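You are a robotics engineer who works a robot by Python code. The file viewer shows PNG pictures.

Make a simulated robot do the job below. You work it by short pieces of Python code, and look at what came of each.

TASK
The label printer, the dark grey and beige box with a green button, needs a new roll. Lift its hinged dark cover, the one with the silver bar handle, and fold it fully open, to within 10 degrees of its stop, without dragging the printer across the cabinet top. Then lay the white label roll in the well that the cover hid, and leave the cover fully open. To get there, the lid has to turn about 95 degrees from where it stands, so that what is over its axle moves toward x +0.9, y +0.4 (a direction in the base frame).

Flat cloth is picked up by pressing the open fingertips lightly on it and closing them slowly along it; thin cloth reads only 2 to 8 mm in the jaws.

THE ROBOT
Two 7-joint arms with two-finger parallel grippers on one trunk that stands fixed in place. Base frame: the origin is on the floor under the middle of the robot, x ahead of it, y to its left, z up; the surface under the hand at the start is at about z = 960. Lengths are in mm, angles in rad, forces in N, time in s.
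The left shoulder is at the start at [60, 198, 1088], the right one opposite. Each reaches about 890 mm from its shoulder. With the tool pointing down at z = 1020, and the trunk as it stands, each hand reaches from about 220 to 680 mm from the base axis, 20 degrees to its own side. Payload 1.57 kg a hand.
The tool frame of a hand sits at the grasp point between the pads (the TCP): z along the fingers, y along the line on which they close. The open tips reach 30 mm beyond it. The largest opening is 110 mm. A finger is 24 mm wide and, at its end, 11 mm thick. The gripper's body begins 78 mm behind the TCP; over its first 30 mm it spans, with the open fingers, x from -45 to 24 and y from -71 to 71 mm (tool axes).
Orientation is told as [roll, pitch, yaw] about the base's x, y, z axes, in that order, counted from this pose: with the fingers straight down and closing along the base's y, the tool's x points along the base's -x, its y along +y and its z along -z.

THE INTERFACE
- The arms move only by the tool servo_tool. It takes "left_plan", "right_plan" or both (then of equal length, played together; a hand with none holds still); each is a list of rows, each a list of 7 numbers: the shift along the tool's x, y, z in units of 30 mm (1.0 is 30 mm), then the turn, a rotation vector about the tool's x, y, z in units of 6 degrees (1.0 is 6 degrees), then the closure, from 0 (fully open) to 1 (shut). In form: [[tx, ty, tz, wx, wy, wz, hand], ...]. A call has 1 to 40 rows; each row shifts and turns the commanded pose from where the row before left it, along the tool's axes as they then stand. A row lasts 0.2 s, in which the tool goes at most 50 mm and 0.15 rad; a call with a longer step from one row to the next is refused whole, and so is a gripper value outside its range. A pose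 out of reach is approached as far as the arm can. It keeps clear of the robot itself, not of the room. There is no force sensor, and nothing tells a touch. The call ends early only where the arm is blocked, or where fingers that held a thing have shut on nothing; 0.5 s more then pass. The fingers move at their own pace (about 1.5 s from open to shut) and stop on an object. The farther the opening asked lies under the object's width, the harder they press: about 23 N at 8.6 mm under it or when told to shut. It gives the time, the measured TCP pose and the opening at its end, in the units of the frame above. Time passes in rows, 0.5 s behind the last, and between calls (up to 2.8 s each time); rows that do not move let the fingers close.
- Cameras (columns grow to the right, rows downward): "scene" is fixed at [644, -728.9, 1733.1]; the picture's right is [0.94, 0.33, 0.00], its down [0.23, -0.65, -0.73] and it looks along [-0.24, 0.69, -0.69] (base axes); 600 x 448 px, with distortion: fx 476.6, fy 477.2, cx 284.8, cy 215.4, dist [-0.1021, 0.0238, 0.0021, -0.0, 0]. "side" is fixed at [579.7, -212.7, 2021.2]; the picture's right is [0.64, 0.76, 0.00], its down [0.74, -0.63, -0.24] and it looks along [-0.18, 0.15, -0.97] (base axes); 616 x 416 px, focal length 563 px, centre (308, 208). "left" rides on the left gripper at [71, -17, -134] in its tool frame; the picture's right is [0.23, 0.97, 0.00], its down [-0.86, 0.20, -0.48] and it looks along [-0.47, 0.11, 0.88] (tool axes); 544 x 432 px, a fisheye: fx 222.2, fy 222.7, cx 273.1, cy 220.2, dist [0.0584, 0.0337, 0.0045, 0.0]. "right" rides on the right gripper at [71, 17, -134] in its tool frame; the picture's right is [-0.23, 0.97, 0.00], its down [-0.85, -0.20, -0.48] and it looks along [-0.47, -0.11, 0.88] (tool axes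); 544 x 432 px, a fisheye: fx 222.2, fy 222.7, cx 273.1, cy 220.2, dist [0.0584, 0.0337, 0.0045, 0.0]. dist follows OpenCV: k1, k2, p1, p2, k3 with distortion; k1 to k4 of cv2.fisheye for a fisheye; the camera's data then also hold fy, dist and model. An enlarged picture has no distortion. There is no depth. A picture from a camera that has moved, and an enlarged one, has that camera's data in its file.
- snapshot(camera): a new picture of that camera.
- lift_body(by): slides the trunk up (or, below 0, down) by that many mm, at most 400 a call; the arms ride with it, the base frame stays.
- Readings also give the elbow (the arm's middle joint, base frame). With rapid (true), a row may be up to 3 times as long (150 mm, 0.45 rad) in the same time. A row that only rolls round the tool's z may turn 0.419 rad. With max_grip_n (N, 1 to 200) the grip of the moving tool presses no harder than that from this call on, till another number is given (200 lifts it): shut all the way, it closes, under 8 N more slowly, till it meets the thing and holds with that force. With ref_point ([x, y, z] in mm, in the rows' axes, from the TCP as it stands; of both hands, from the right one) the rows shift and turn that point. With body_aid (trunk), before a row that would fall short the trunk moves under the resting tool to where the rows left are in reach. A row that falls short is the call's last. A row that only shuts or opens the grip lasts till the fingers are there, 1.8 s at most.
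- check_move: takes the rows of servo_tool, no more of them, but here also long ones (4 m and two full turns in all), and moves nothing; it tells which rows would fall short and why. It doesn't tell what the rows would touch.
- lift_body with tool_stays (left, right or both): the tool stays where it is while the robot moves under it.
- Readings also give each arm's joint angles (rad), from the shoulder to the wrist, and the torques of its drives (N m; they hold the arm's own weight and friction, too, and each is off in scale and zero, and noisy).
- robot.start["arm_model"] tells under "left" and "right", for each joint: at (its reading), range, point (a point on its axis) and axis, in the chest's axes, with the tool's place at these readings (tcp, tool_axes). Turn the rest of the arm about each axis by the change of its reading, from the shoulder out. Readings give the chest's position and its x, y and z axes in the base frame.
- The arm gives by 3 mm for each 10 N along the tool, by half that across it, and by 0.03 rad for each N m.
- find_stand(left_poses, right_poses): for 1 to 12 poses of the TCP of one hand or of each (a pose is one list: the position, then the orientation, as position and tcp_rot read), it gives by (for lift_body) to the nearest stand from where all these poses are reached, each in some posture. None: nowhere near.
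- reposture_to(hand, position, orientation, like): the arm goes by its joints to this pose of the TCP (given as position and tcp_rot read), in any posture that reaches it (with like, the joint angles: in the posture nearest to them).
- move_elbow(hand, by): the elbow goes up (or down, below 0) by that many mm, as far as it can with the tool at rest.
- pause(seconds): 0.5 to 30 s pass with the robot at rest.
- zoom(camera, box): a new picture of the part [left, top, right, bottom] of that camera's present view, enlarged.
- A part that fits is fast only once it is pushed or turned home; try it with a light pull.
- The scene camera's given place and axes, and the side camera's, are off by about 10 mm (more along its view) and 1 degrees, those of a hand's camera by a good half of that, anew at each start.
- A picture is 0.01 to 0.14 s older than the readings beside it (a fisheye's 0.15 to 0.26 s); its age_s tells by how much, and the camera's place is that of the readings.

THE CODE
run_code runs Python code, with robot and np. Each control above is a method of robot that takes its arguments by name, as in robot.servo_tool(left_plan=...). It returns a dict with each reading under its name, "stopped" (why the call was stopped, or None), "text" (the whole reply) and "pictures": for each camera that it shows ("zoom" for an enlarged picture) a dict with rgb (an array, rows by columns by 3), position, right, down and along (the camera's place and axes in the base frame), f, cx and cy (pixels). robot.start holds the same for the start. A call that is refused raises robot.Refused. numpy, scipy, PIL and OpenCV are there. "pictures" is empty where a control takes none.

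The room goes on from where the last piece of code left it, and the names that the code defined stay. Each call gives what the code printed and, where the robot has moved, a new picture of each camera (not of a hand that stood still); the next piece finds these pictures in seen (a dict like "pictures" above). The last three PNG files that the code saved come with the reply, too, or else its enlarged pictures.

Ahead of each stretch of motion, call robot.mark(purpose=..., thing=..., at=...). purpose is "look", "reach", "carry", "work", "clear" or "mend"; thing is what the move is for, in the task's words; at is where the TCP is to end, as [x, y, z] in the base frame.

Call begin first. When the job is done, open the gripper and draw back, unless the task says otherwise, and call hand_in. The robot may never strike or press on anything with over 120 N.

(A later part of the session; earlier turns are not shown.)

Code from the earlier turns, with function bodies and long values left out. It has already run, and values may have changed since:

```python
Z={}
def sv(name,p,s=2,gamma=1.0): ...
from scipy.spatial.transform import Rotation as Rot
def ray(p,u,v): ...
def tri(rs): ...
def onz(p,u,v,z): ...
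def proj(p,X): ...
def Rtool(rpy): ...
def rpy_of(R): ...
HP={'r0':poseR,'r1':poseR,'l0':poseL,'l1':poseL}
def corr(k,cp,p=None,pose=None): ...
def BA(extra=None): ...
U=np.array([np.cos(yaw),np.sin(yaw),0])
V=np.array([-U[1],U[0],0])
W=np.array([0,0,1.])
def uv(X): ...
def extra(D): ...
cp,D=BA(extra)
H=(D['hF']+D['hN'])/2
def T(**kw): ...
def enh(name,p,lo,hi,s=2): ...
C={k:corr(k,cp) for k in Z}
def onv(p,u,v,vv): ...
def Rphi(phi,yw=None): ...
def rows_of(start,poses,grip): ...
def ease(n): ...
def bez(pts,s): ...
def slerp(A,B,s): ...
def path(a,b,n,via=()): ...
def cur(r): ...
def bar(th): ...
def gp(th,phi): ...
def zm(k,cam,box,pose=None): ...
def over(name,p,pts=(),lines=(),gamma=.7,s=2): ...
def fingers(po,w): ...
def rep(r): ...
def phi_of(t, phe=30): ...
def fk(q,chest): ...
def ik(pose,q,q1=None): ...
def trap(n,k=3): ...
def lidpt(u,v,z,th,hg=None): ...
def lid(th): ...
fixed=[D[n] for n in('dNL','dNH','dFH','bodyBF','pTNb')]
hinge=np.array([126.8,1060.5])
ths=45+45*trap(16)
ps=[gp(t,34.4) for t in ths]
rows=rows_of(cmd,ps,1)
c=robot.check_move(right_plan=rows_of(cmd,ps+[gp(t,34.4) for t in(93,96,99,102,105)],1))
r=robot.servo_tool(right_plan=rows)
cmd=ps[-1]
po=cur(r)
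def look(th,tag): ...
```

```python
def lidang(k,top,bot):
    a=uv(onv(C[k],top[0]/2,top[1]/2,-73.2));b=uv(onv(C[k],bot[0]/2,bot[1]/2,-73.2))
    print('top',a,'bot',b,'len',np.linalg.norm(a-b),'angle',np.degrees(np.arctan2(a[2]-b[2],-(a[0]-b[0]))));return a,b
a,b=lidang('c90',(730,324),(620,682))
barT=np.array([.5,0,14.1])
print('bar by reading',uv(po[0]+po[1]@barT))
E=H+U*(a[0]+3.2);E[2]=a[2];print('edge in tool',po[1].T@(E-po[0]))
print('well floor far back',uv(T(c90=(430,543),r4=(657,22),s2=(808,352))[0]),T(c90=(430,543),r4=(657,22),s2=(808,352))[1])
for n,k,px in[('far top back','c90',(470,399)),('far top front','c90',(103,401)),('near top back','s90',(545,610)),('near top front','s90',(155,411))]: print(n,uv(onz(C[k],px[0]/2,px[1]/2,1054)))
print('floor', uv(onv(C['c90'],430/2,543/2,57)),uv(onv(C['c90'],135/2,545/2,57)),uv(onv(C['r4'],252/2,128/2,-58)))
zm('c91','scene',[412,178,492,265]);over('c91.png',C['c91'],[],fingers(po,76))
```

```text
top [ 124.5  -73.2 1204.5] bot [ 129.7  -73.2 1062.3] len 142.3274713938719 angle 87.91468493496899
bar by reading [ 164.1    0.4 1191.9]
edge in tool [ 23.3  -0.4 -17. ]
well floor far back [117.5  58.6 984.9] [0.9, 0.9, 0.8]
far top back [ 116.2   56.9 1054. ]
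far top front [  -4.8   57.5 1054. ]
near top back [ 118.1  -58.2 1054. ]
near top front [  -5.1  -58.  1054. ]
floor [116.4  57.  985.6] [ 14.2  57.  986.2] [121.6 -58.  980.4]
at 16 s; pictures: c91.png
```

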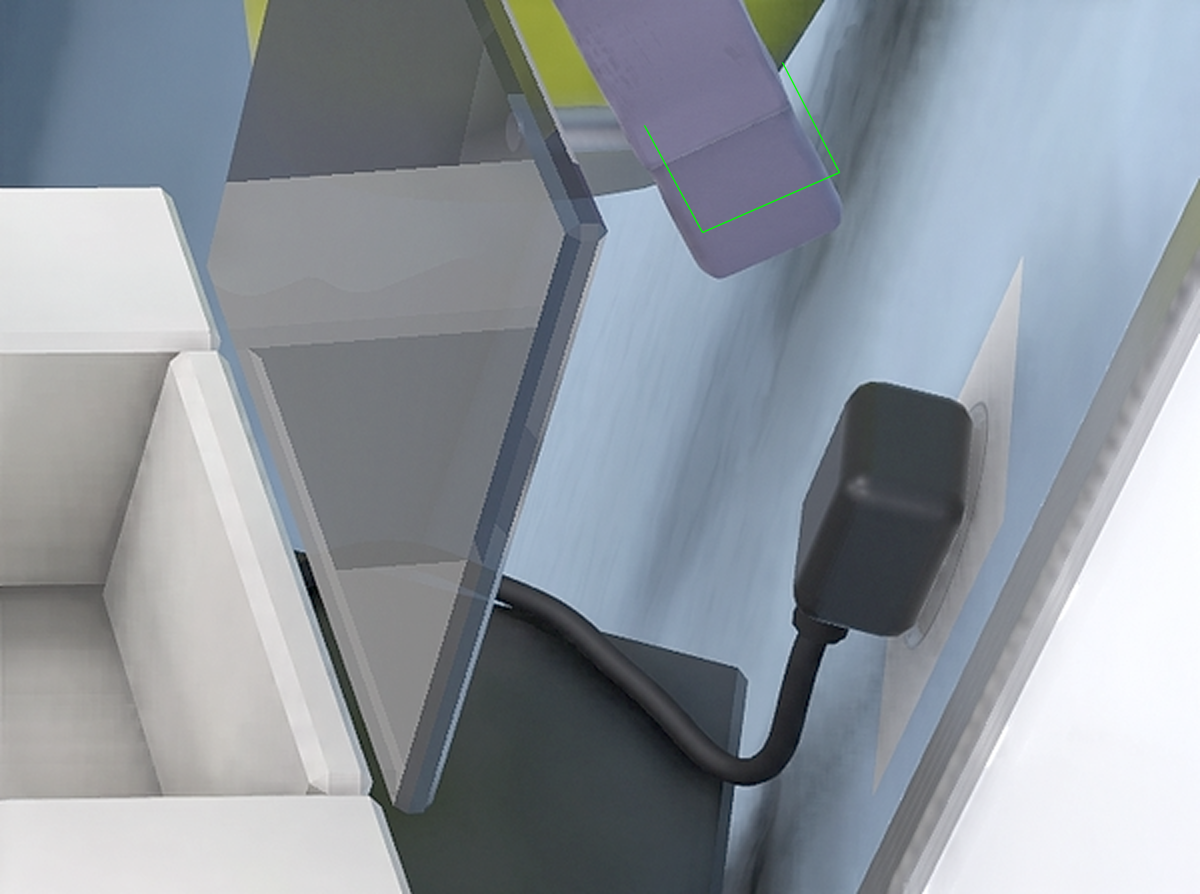

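```python
hinge=np.array([129.6,1060.])
print(uv(bar(87.9)))
ps1=[gp(t,p_) for t,p_ in[(89,34.4),(90.3,34.5),(91.7,34.6),(93,34.7)]]
ps2=[gp(t,p_) for t,p_ in[(94.2,34.9),(95.4,35.1),(96.6,35.3),(97.8,35.5),(99,35.8),(100,36)]]
print(robot.check_move(right_plan=rows_of(cmd,ps1+ps2,1))['text'])
r=robot.servo_tool(right_plan=rows_of(cmd,ps1,1));cmd=ps1[-1];rep(r)
r=robot.servo_tool(right_plan=rows_of(cmd,ps2,1),max_grip_n=2.5);cmd=ps2[-1];rep(r);po=cur(r)
look(100,'100')
```

```text
[ 162.7    0.  1190.9]
every row is in reach
None t 17.2 pos [713.4, -5.4, 1199.7] err uvz [-2.7  1.2  1.2] rot err deg [-0.1, 0.32, -0.14] w 76.0
 q [2.258, -0.956, 2.019, 0.972, 0.71, 1.052, -0.421] tau [-6.07, 20.37, -2.0, -9.19, 0.77, -0.45, -0.23] chest [3.9, -0.3, 1137.7]
None t 18.7 pos [727.4, -0.2, 1194.6] err uvz [-2.7  0.6  2.6] rot err deg [0.29, 0.19, -0.23] w 76.1
 q [2.255, -1.091, 1.815, 0.916, 0.963, 1.107, -0.48] tau [-5.13, 19.68, -2.57, -7.66, 0.87, -0.74, -0.25] chest [3.2, -0.2, 1137.3]
at 19 s; pictures: scene, right, side, r100.png, s100.png, c100.png
```

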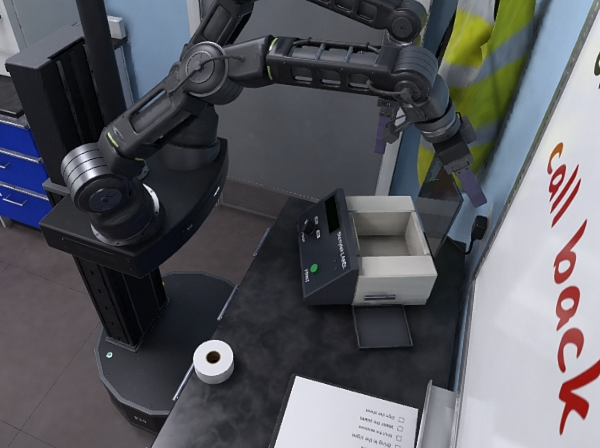

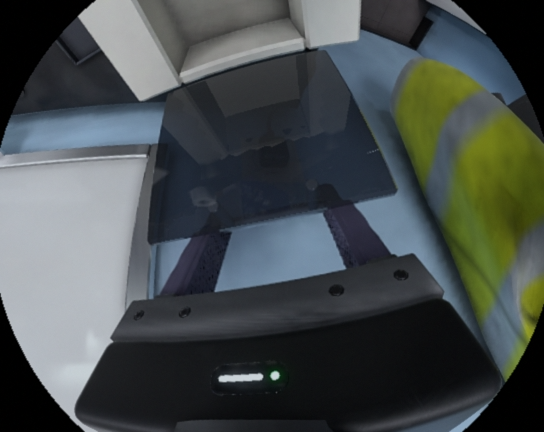

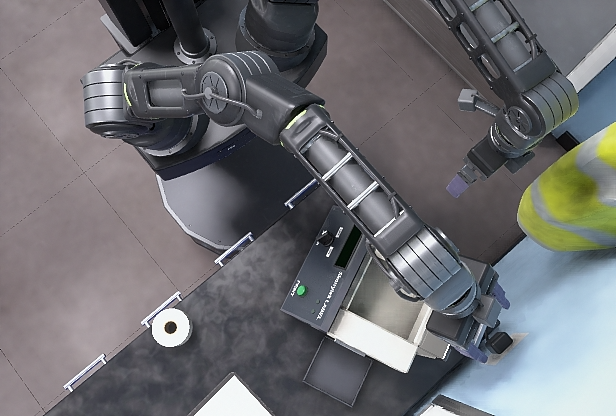

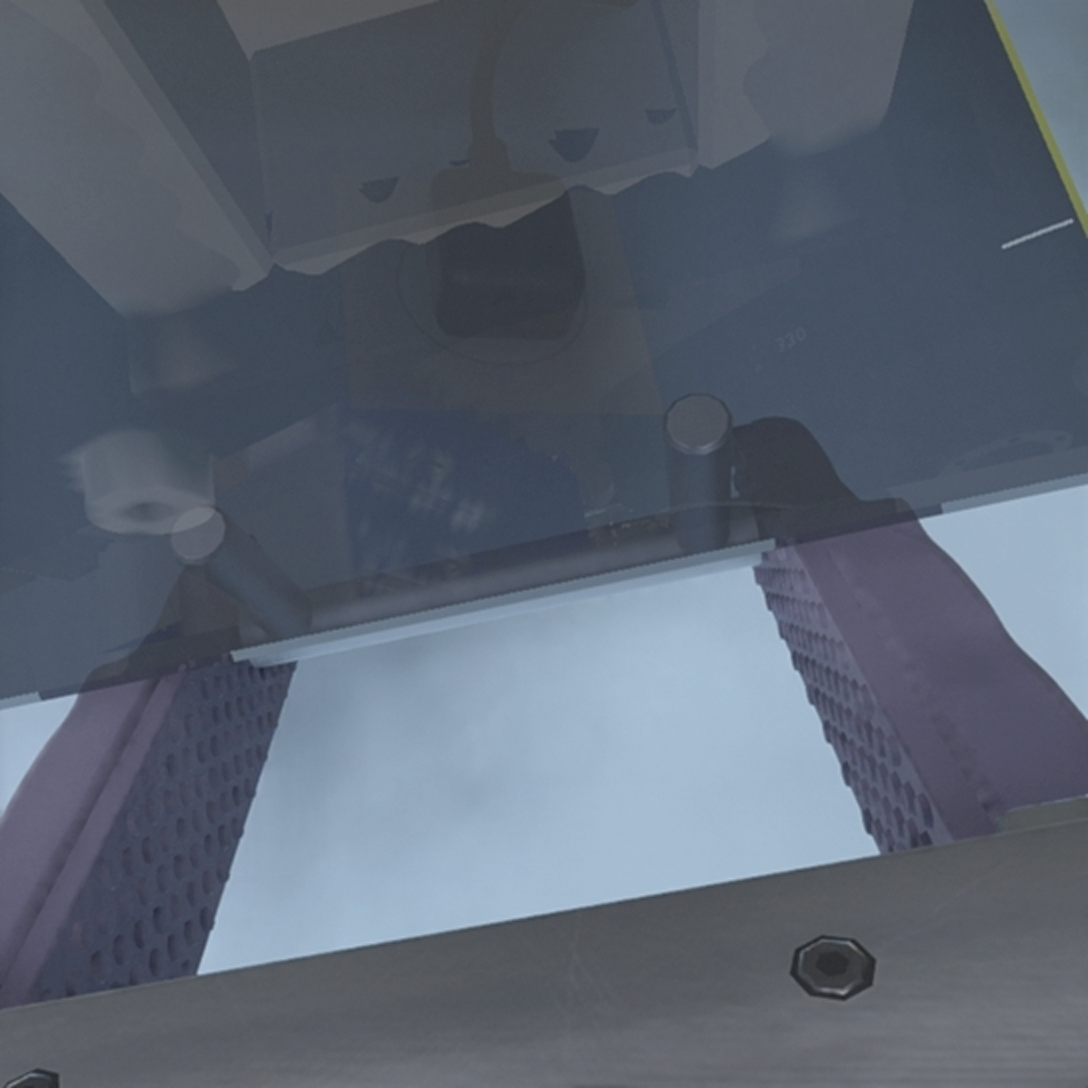

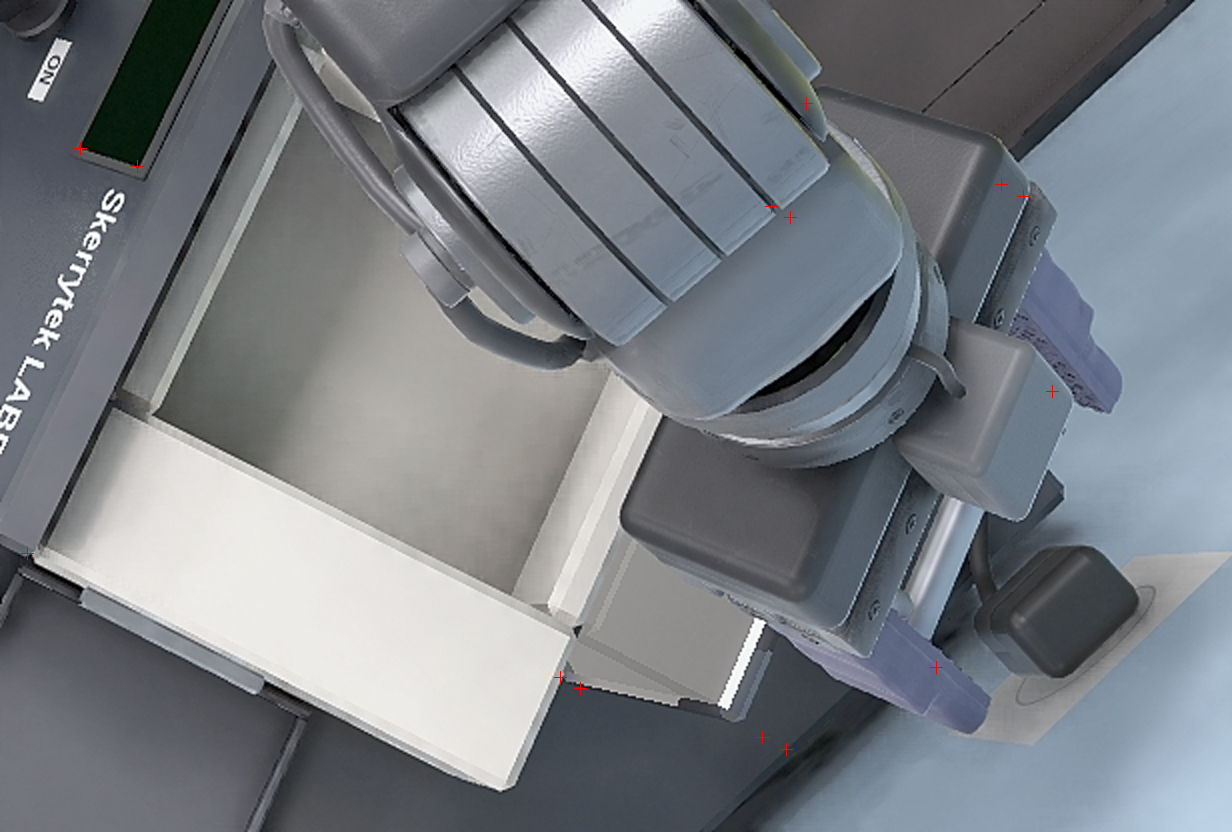

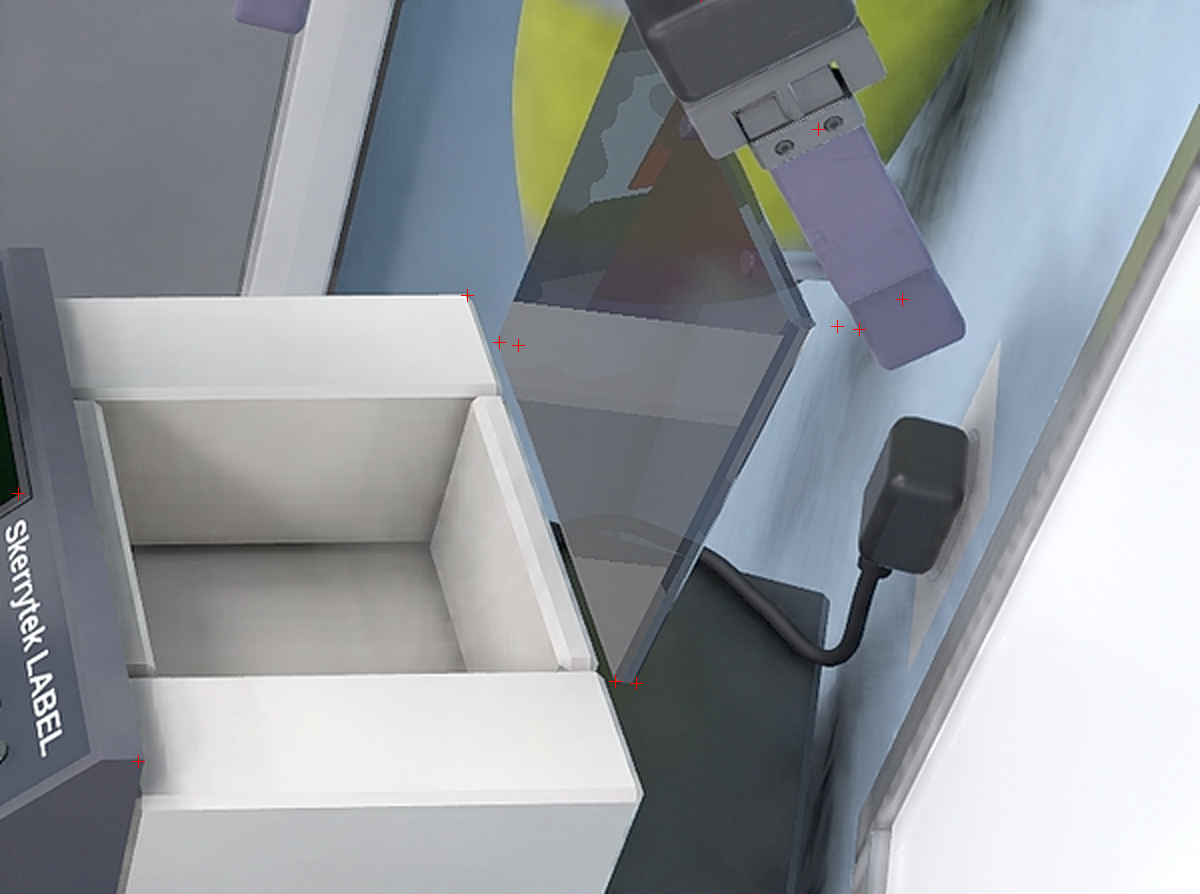

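```python
a,b=lidang('c100',(801,324),(623,682))
E=H+U*(a[0]+3.2);E[2]=a[2];print('edge in tool',po[1].T@(E-po[0]))
print('printer corner now',uv(onv(C['c100'],641/2,793/2,-110)),'before',uv(onv(C['c90'],638/2,797/2,-110)))
C.update({k:corr(k,cp) for k in('c3','s3')})
zt=D['roll'][2]
for k,pp in[('c3',[(176,200),(409,180),(300,87),(285,298)]),('s3',[(181,212),(406,207),(297,94),(290,324)])]:
    print(k,[round(float(np.linalg.norm(onz(C[k],*x,zt)-D['roll'])),1) for x in pp])
for z in(950,954,957,960): print(z,np.linalg.norm((onz(C['c3'],292,347,z)-D['roll'])[:2]),np.linalg.norm((onz(C['s3'],426,205,z)-D['roll'])[:2]))
ZT=956.5;ZF=985.5
def plan(yw,ph):
    Rg=Rphi(ph,np.radians(yw))
    c=np.array([*D['roll'][:2],ZT+19]);g=(c-Rg@np.array([0,0,16.]),Rg)
    wc=H+U*56;wc[2]=ZF+19;pl=(wc-Rg@np.array([0,0,16.]),Rg)
    return g,pl
up=lambda P,d:(P[0]+np.array([0,0,d]),P[1])
ret=(cmd[0]-cmd[1][:,2]*75,cmd[1])
for yw,ph in[(-22.6,10),(-22.6,15),(-22.6,22),(22.4,12),(22.4,20),(22.4,26)]:
    g,pl=plan(yw,ph)
    ps=path(cmd,ret,3)+path(ret,up(g,70),12,via=[np.array([430,-330,1230.])])+[g]+path(g,up(pl,90),12,via=[g[0]+[0,0,150]])+[up(pl,45),pl]
    print(yw,ph,len(ps),robot.check_move(right_plan=rows_of(cmd,ps,0))['text'])
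```

```text
top [ 143.4  -73.2 1204.3] bot [ 130.6  -73.2 1062.3] len 142.62171179797994 angle 95.16546481469915
edge in tool [ 20.7  -0.7 -26.9]
printer corner now [ 127.5 -110.  1056.2] before [ 127.1 -110.  1054.4]
c3 [33.6, 34.4, 34.2, 34.1]
s3 [34.1, 33.7, 34.0, 33.8]
950 29.589027415244725 31.82967083866243
954 31.577265514853668 32.64353523678261
957 33.0742504759358 33.2544526308605
960 34.57549427740235 33.86578821083615
-22.6 10 30 every row is in reach
-22.6 15 30 every row is in reach
-22.6 22 30 every row is in reach
22.4 12 30 every row is in reach
22.4 20 30 every row is in reach
22.4 26 30 every row is in reach
at 19 s; pictures: scene, side
```

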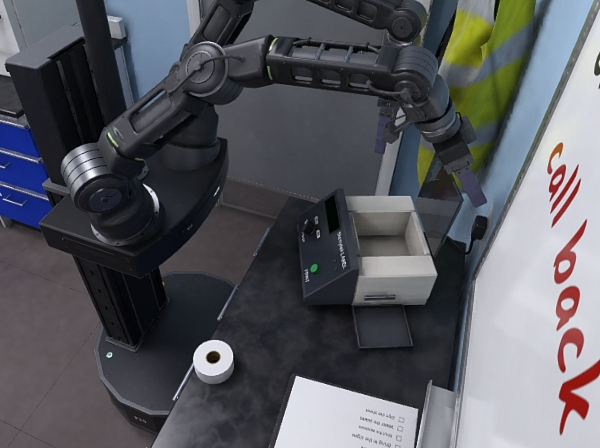

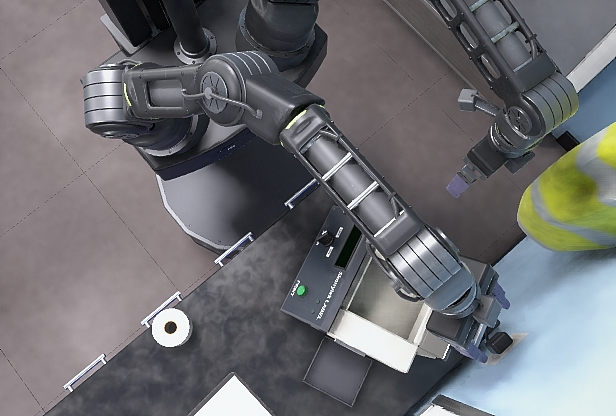

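```python
g,pl=plan(-22.6,10)
def handpts(w):
    P=[]
    for s in(-1,1):
        for z in np.arange(-75,31,5.):
            t=11 if z>8 else 16.5;h=12 if z>8 else 13.5
            P+=[(x,s*(w/2+y),z) for x in(-h,0,h) for y in(0,t)]
    for z in(-78,-95,-110,-130):
        P+=[(x,y,z) for x in(-24,24) for y in np.arange(-60,61,20)]+[(-47,y,z) for y in(-18,18)]
    for z in(-140,-170,-200,-240): P+=[(48*np.cos(a),48*np.sin(a),z) for a in np.arange(0,6.3,.5)]
    P+=[(71+x,17+y,-140+z) for x in(-22,22) for y in(-22,22) for z in(-22,22)]
    return np.array(P,float)
boxes={'lid':((126,148),(-75,75),(1130,1206)),'lidlow':((126,141),(-75,75),(1056,1130)),'panel':((-60,-19),(-111,111),(950,1076)),'panel2':((-115,-60),(-111,111),(950,1050)),'front':((-19,-5),(-111,111),(950,1056)),'back':((117,128),(-111,111),(950,1056)),'near':((-19,128),(-111,-58),(950,1056)),'far':((-19,128),(57.5,111),(950,1056)),'floor':((-5,117),(-58,58),(950,ZF))}
def clear(ps,w,extra=None):
    P=handpts(w) if extra is None else extra;out={}
    for p,R in ps:
        X=p+P@R.T;Q=np.stack([(X-H)@U,(X-H)@V,X[:,2]],1)
        for n,b in boxes.items():
            b=np.array(b);d=np.linalg.norm(np.maximum(0,np.maximum(b[:,0]-Q,Q-b[:,1])),axis=1).min()
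            out[n]=round(float(min(out.get(n,1e9),d)),1)
    return out
def curve(a,b,ctrl,n,r0=0.,r1=1.,k=3):
    S=np.linspace(0,1,400);P=np.array([bez([a[0],*ctrl,b[0]],s) for s in S]);L=np.r_[0,np.cumsum(np.linalg.norm(np.diff(P,axis=0),axis=1))];out=[]
    for f in trap(n,k):
        t=np.clip((f-r0)/(r1-r0),0,1);t=.5*t+.5*t*t*(3-2*t)
        out.append((np.array([np.interp(f*L[-1],L,P[:,i]) for i in range(3)]),slerp(a[1],b[1],t)))
    return out
preg=(g[0]-g[1][:,2]*60,g[1])
psA=curve(cmd,preg,[cmd[0]-cmd[1][:,2]*190+[0,0,20],preg[0]-g[1][:,2]*150+[30,10,0]],22,.1,.92)
for i in range(8): print(i,uv(psA[i][0]),clear(psA[i:i+1],96)['lid'])
print(clear(psA[3:],96))
rowsA=rows_of(cmd,psA,.13);print(np.linalg.norm(np.array(rowsA)[:,:3],axis=1).max()*30,np.linalg.norm(np.array(rowsA)[:,3:6],axis=1).max()*6)
rest=[g]+path(g,up(pl,90),12,via=[g[0]+[0,0,150]])+[up(pl,45),pl]
print(robot.check_move(right_plan=rows_of(cmd,psA+rest,.13))['text'])
print(clear([pl,up(pl,30),up(pl,60)],78))
```

```text
0 [ 176.6   -0.1 1199.6] 6.2
1 [ 165.    -1.2 1213.9] 5.1
2 [ 144.7   -5.  1232.2] 1.7
3 [ 117.8  -12.3 1248.4] 10.9
4 [  88.9  -22.1 1258.9] 33.4
5 [  59.2  -33.5 1264.5] 53.7
6 [  29.5  -46.1 1265.9] 75.1
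7 [   0.1  -59.3 1264. ] 97.7
{'lid': 10.9, 'lidlow': 86.7, 'panel': 116.9, 'panel2': 104.9, 'front': 157.2, 'back': 160.7, 'near': 157.2, 'far': 161.7, 'floor': 228.6}
32.29128201509316 4.044270152604387
every row is in reach
{'lid': 22.4, 'lidlow': 22.4, 'panel': 17.1, 'panel2': 60.9, 'front': 5.6, 'back': 13.7, 'near': 10.7, 'far': 2.4, 'floor': 3.1}
at 19 s; pictures: scene, side
```

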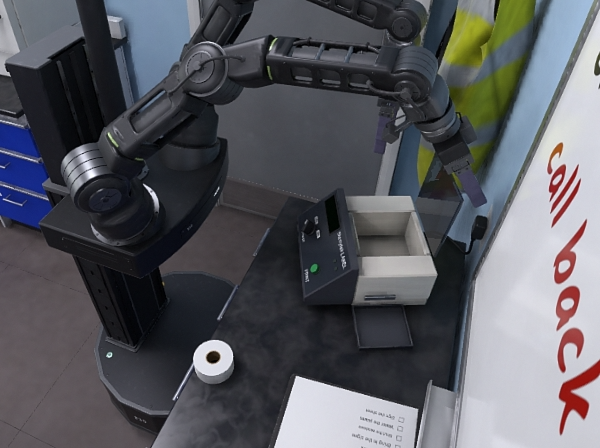

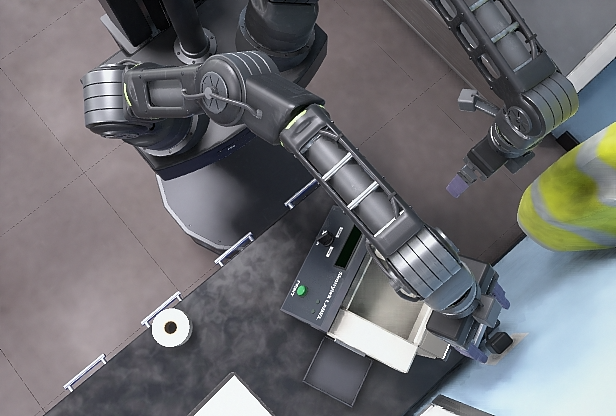

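```python
psA=curve(cmd,preg,[cmd[0]-U*42+W*115,cmd[0]-U*170+W*150,preg[0]-g[1][:,2]*150+[30,10,0]],23,.13,.92,k=4)
dense=[(a[0]*(1-s)+b[0]*s,slerp(a[1],b[1],s)) for a,b in zip([cmd]+psA,psA) for s in(.25,.5,.75,1)]
cl=clear(dense,96);print(cl,[clear(psA[i:i+1],96)['lid'] for i in range(7)])
c=robot.check_move(right_plan=rows_of(cmd,psA+rest,.13));print(c['text'])
if cl['lid']>5.5 and 'every row' in c['text']:
    robot.mark(purpose='clear',thing='silver bar handle of the cover',at=[float(x) for x in cmd[0]])
    r=robot.servo_tool(right_plan=[[0,0,0,0,0,0,.13]],max_grip_n=12);rep(r)
    assert r['right_grip_width']>88
    robot.mark(purpose='reach',thing='white label roll',at=[float(x) for x in g[0]])
    r=robot.servo_tool(right_plan=rows_of(cmd,psA,.13));cmd=psA[-1];rep(r);po=cur(r)
    zm('r5','right',[180,120,380,280],po);zm('c12','scene',[365,150,495,290]);zm('c13','scene',[150,290,290,400])
    ring=[[np.array([D['roll'][0]+34*np.cos(a),D['roll'][1]+34*np.sin(a),z]) for a in np.linspace(0,2*np.pi,40)] for z in(zt,)]
    over('r5.png',C['r5'],[D['roll']],ring+fingers(po,r['right_grip_width']))
    over('c13.png',C['c13'],[D['roll']],ring+fingers(po,r['right_grip_width']))
    over('c12.png',C['c12'],fixed+[X for L in lid(95) for X in L])
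```

```text
{'lid': 6.1, 'lidlow': 58.0, 'panel': 120.3, 'panel2': 105.1, 'front': 161.9, 'back': 122.7, 'near': 122.7, 'far': 122.7, 'floor': 191.0} [7.6, 10.4, 13.4, 15.0, 32.3, 54.0, 72.9]
every row is in reach
None t 19.7 pos [728.1, 2.5, 1192.8] err uvz [-1.1  2.9  0.8] rot err deg [0.19, -0.04, -0.05] w 96.1
 q [2.253, -1.091, 1.819, 0.922, 0.97, 1.098, -0.483] tau [-3.69, 21.86, -4.57, -7.59, 0.15, -0.72, -0.15] chest [2.0, 1.1, 1138.3]
None t 24.7 pos [381.0, -379.8, 1052.4] err uvz [-1.6 -0.6  2.1] rot err deg [-0.1, 0.03, 0.09] w 96.1
 q [1.808, -0.635, 1.112, 2.192, 0.457, 0.883, -0.532] tau [-1.8, -1.28, -2.81, -7.8, -0.01, -0.31, -0.14] chest [2.2, -0.4, 1137.8]
at 25 s; pictures: scene, right, side, r5.png, c13.png, c12.png
```

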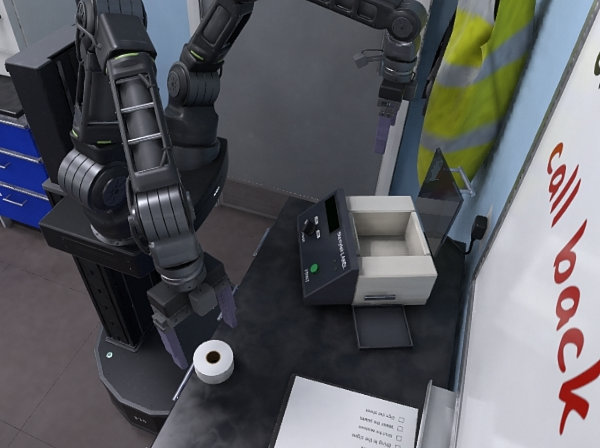

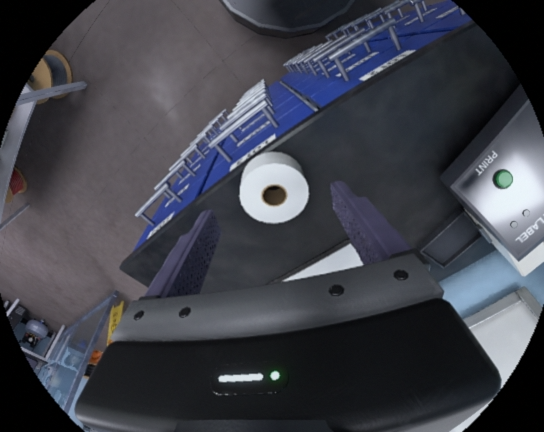

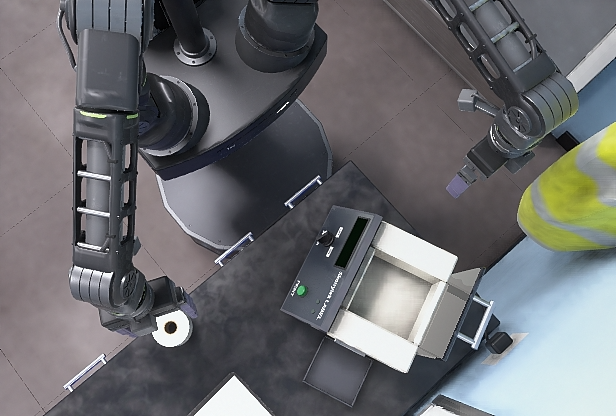

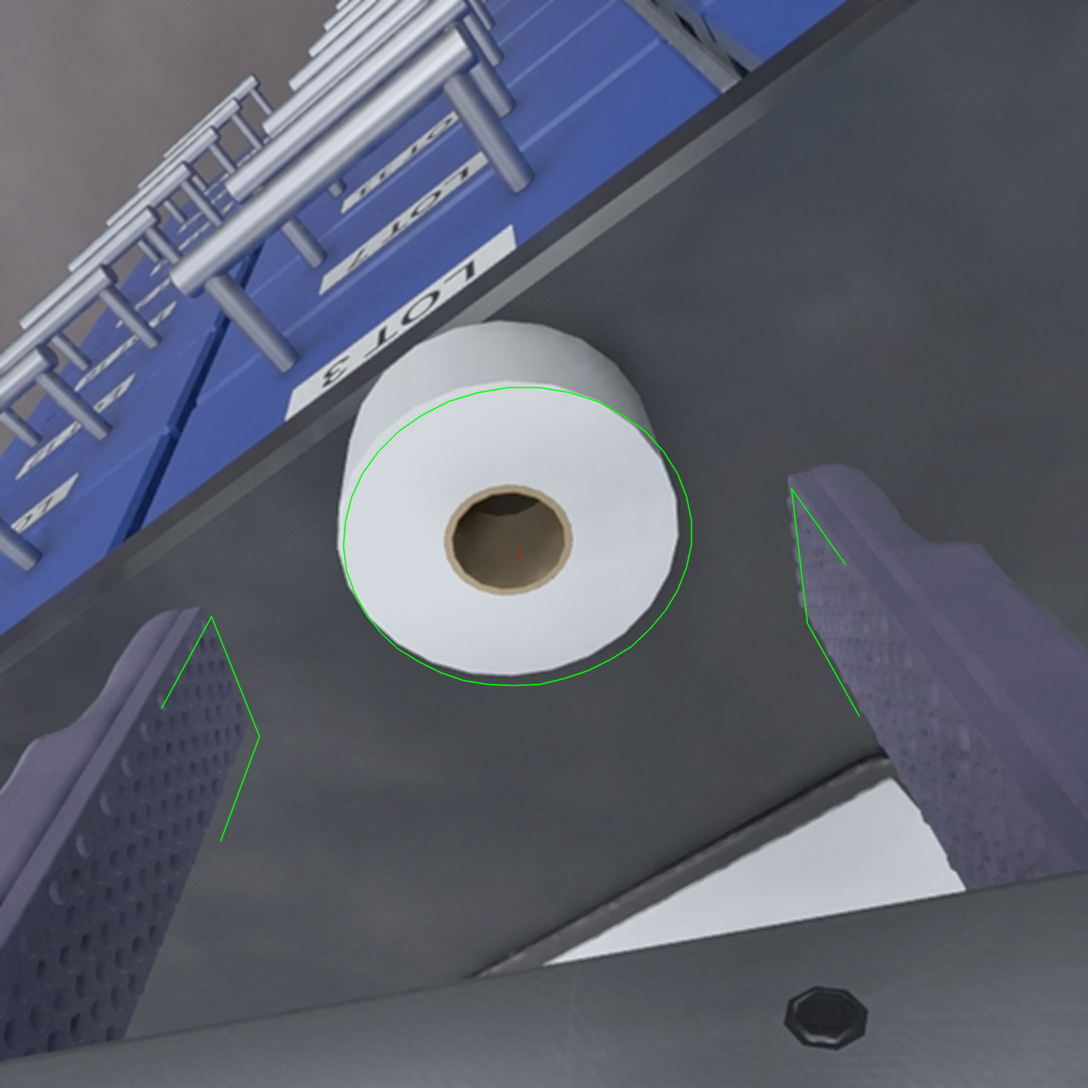

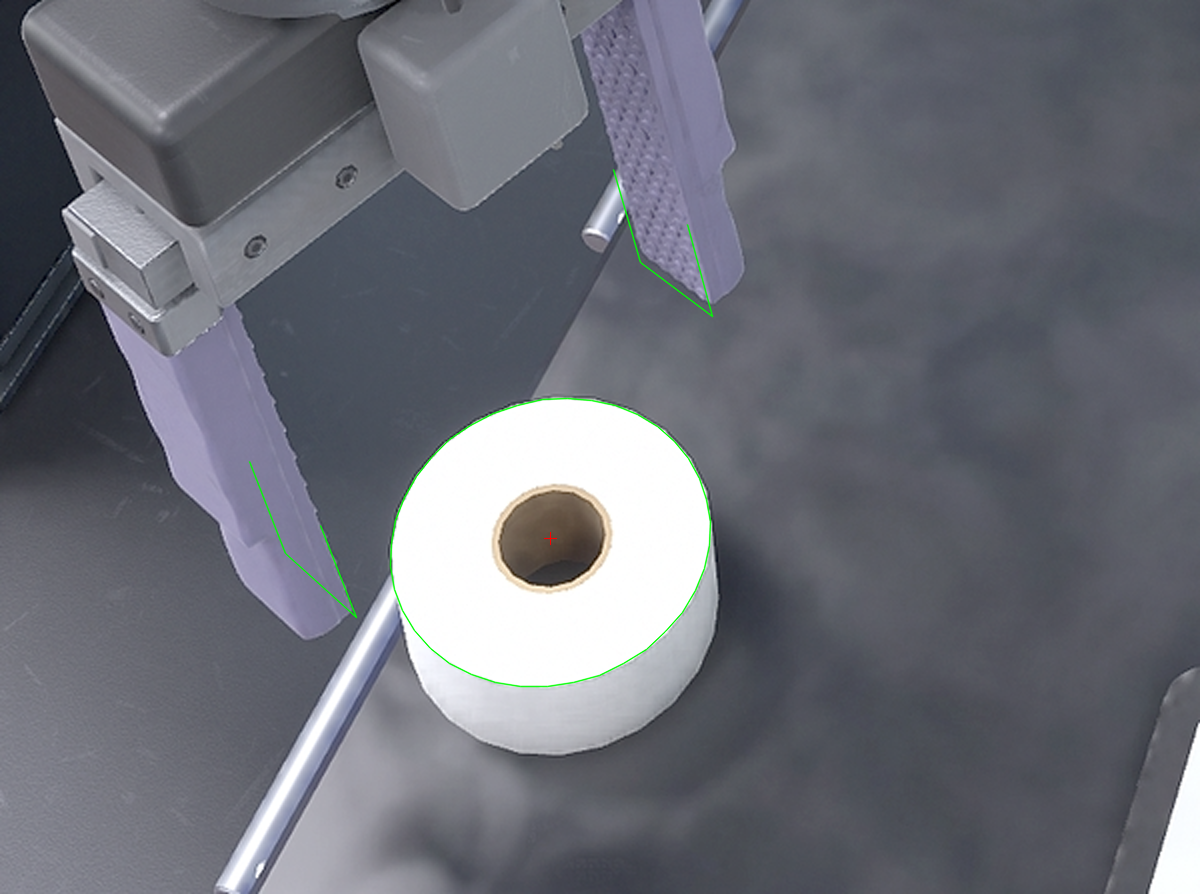

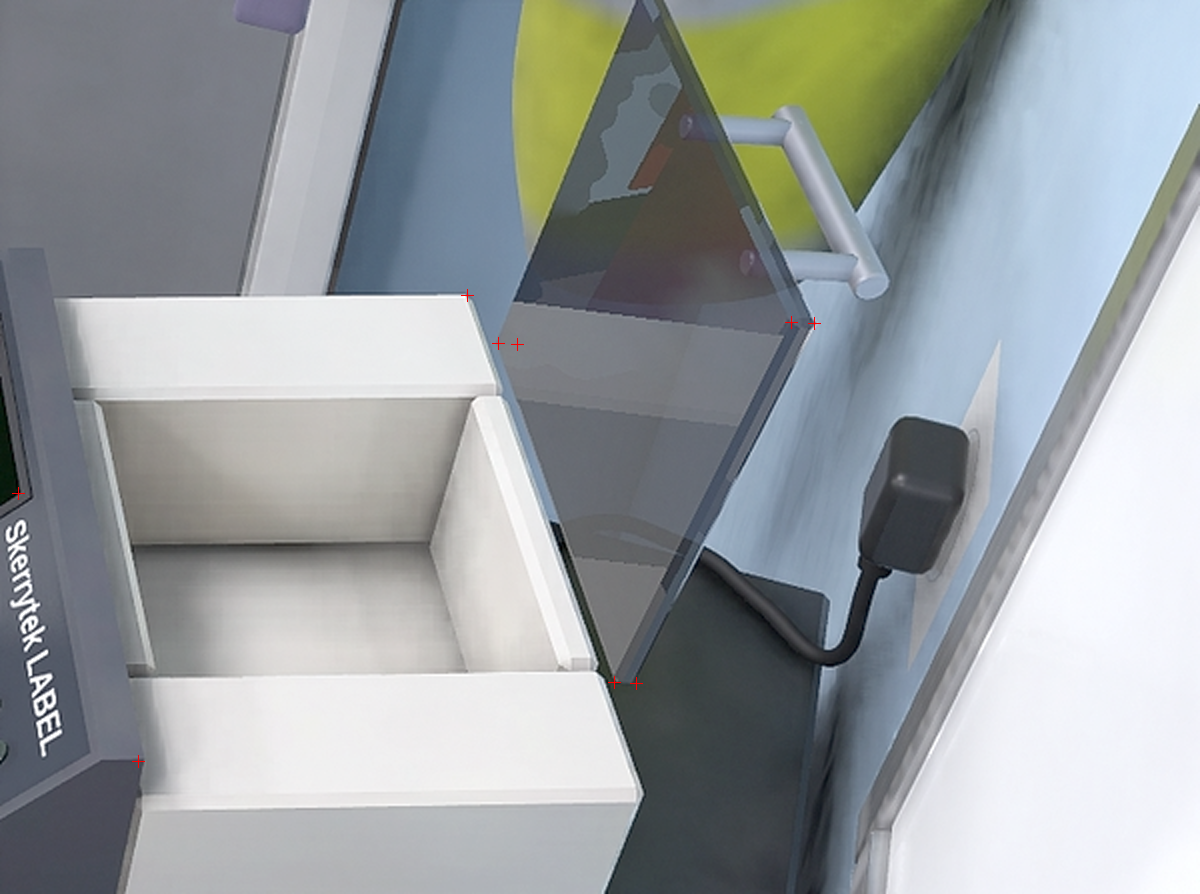

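```python
chest=np.array(r['chest position'])
for ph in(10,14,18):
    g_,pl_=plan(-22.6,ph)
    for d in(90,45,0):
        q,e=ik(up(pl_,d),np.array([2.2,-1,1.5,1,0.8,1,-1.]),q1=1.8)
        print(ph,d,np.round(q,2).tolist(),round(e,1))
    pl_=(pl_[0]+U*3-V*4,pl_[1])
    ps=path(cmd,g_,4)+curve(g_,up(pl_,85),[g_[0]+W*170,up(pl_,85)[0]+W*70-V*70],22,.1,.9)+path(up(pl_,85),pl_,8)
    print(robot.check_move(right_plan=rows_of(cmd,ps,.13))['text'])
```

```text
10 90 [2.1, -1.19, 1.7, 1.15, 0.77, 1.41, 0.29] 0.0
10 45 [2.08, -1.35, 1.57, 1.25, 0.99, 1.4, 0.19] 0.0
10 0 [2.08, -1.44, 1.57, 1.32, 1.08, 1.34, 0.15] 0.0
every row is in reach
14 90 [2.03, -1.27, 1.57, 1.24, 0.88, 1.38, 0.23] 0.0
14 45 [2.02, -1.35, 1.57, 1.33, 0.97, 1.31, 0.18] 0.0
14 0 [2.01, -1.45, 1.57, 1.4, 1.08, 1.26, 0.14] 0.0
every row is in reach
18 90 [1.96, -1.27, 1.57, 1.33, 0.86, 1.28, 0.23] 0.0
18 45 [1.95, -1.35, 1.57, 1.41, 0.96, 1.22, 0.18] 0.0
18 0 [1.96, -1.46, 1.57, 1.47, 1.08, 1.17, 0.13] 0.0
every row is in reach
at 25 s; pictures: scene, side
```

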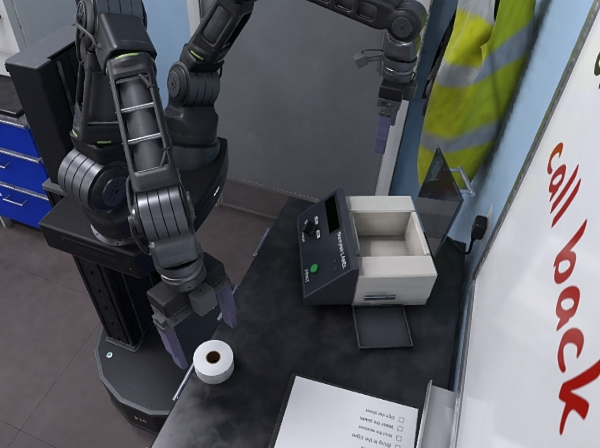

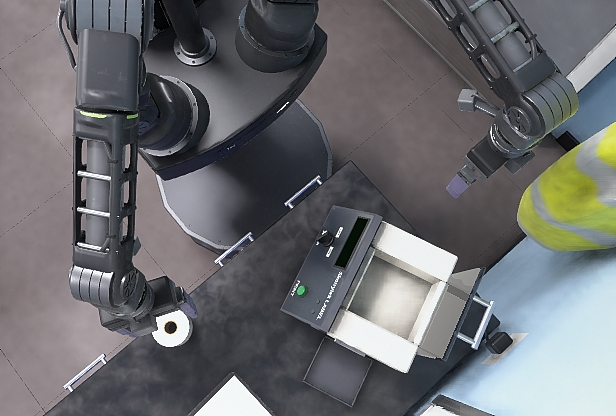

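```python
X,e=T(r5=(508,539),c13=(552,538),s3=(294,208),r0=(290,460));print(X,e)
g,pl=plan(-22.6,13)
best=max(((min(v for k,v in clear([(pl[0]+U*du+V*dv+W*d,pl[1]) for d in(0,20,40,60)],77).items() if k!='floor'),du,dv) for du in range(0,10,1) for dv in range(-9,1,1)))
print(best)
g=(g[0]+np.r_[(X-D['roll'])[:2]*.5,0],g[1])
robot.mark(purpose='reach',thing='white label roll',at=[float(x) for x in g[0]])
ps=path(cmd,g,7)+[g,g]
r=robot.servo_tool(right_plan=rows_of(cmd,ps,[.13,.15,.18,.21,.24,.24,.24,.24,1]),max_grip_n=12);cmd=g;rep(r);po=cur(r);pog=po
zm('r6','right',[170,120,390,290],po);zm('c14','scene',[150,300,290,410])
over('r6.png',C['r6'],[D['roll']],[]);over('c14.png',C['c14'],[D['roll']],ring)
```

```text
[ 393.8 -384.   987.2] [1.9, 1.0, 0.2, 1.3]
(5.6, 9, -6)
None t 27.8 pos [390.4, -384.3, 992.0] err uvz [-1.1 -1.5  0.9] rot err deg [-0.03, 0.17, -0.14] w 66.0
 q [1.965, -0.539, 1.319, 2.278, 0.497, 0.616, -0.565] tau [-1.46, -0.43, -2.28, -5.58, -0.13, -0.87, -0.17] chest [1.8, -0.2, 1138.2]
at 28 s; pictures: scene, right, side, r6.png, c14.png
```

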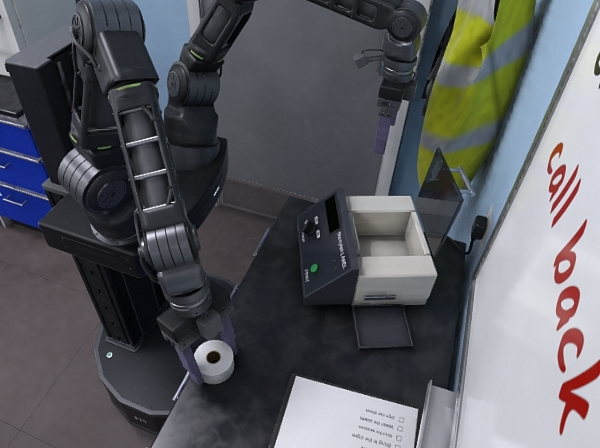

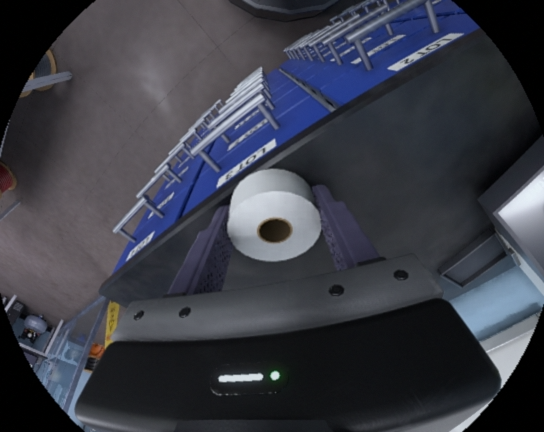

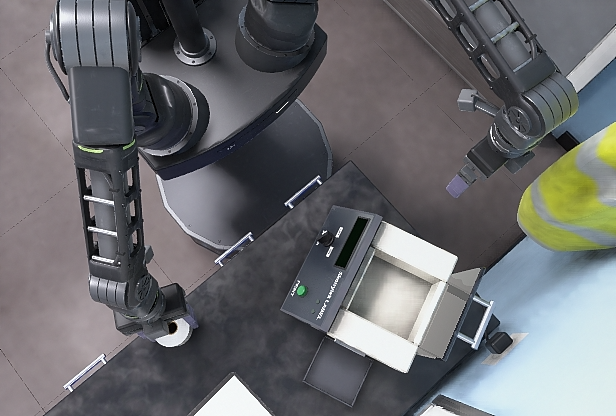

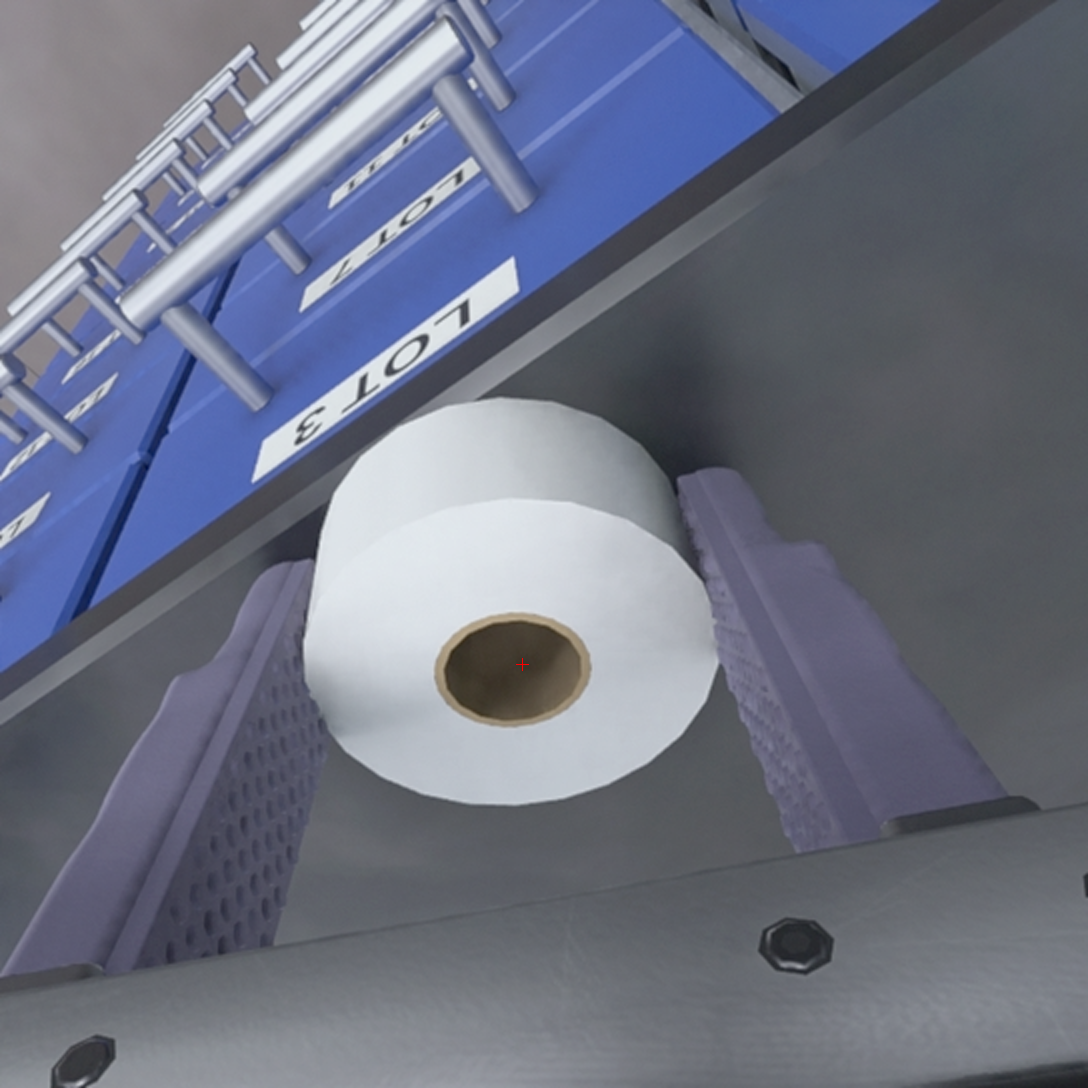

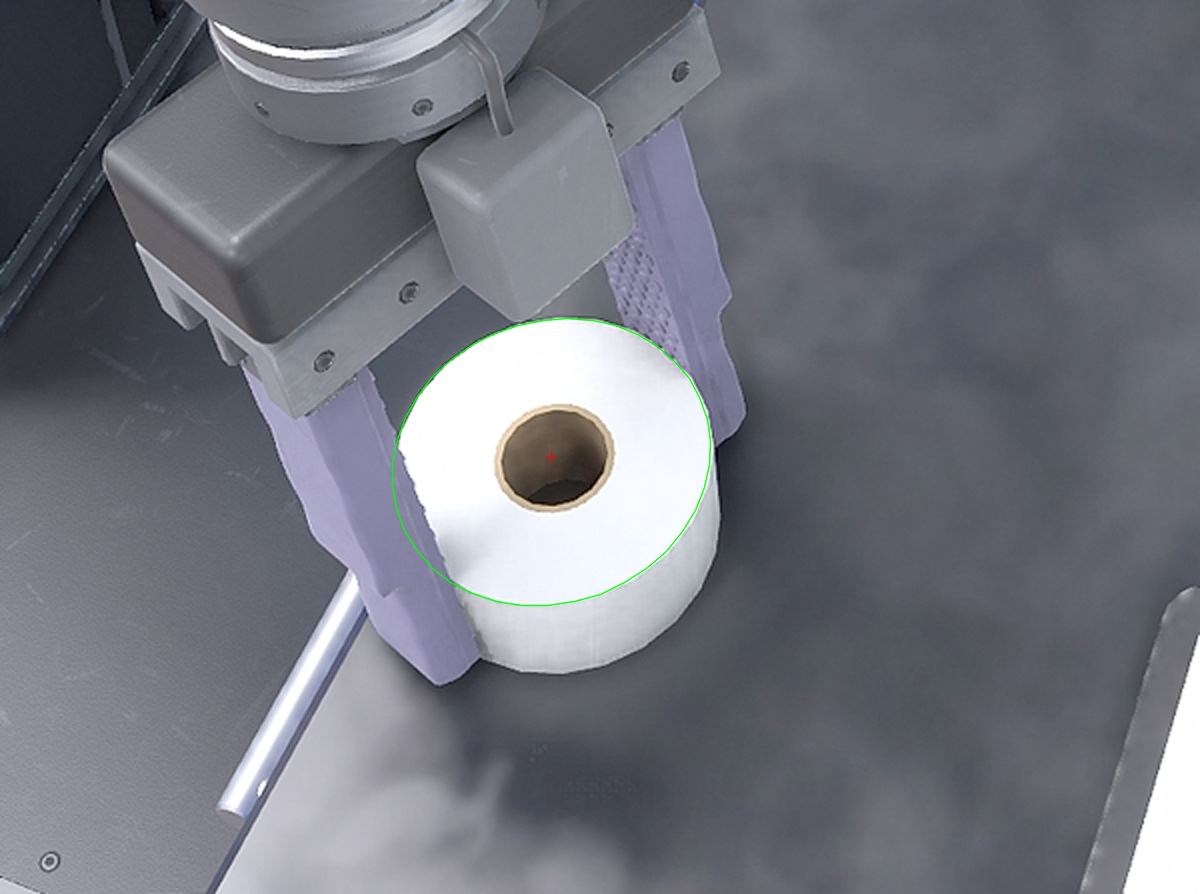

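```python
rollpts=np.array([g[1].T@(np.array([D['roll'][0]+34*np.cos(a),D['roll'][1]+34*np.sin(a),z])-g[0]) for a in np.linspace(0,2*np.pi,36) for z in(ZT,ZT+32)])
def score(du,dv):
    c=clear([(pl[0]+U*du+V*dv+W*d,pl[1]) for d in(0,20,40,60)],76);return min(v for k,v in c.items() if k!='floor'),min(c['front'],c['back'])
best=max((score(du,dv),du,dv) for du in range(4,13) for dv in range(-10,-2));print(best)
plc=(pl[0]+U*best[1]+V*best[2],pl[1]);ab=up(plc,80)
psB=curve(cmd,ab,[cmd[0]+W*190,ab[0]+W*85-V*75-U*45],21,k=4)
print(clear(psB,66));cr=clear(psB,66,rollpts);print(cr)
c=robot.check_move(right_plan=rows_of(cmd,psB+path(ab,plc,8),1));print(c['text'])
if min(cr['panel'],cr['panel2'])>15 and 'every row' in c['text']:
    robot.mark(purpose='carry',thing='white label roll',at=[float(x) for x in plc[0]])
    r=robot.servo_tool(right_plan=rows_of(cmd,psB,1));cmd=psB[-1];rep(r);po=cur(r)
    def uvz(u,v,z): P=H+U*u+V*v;P[2]=z;return P
    well=[[uvz(u,v,z) for u,v in[(-5,-58),(117,-58),(117,57.5),(-5,57.5),(-5,-58)]] for z in(1054,ZF)]
    zm('r7','right',[150,80,410,290],po);zm('c15','scene',[330,170,470,290]);zm('s15','side',[325,225,475,365])
    over('r7.png',C['r7'],[],well);over('c15.png',C['c15'],[],well[:1]+fingers(po,66));over('s15.png',C['s15'],[],well[:1]+fingers(po,66))
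```

```text
((5.9, 9.3), 5, -6)
{'lid': 21.0, 'lidlow': 22.4, 'panel': 25.7, 'panel2': 63.5, 'front': 31.0, 'back': 22.7, 'near': 20.4, 'far': 29.0, 'floor': 82.7}
{'lid': 43.6, 'lidlow': 30.7, 'panel': 24.3, 'panel2': 62.7, 'front': 32.2, 'back': 23.7, 'near': 19.8, 'far': 31.0, 'floor': 80.0}
every row is in reach
None t 32.4 pos [616.0, -49.5, 1099.5] err uvz [-1.2  1.  -0.6] rot err deg [0.06, -0.06, 0.03] w 66.0
 q [2.075, -1.11, 1.812, 1.236, 0.635, 1.267, 0.335] tau [-3.62, 21.01, -5.86, -7.16, -0.23, -0.4, -0.24] chest [2.2, 1.0, 1138.7]
at 32 s; pictures: scene, right, side, r7.png, c15.png, s15.png
```

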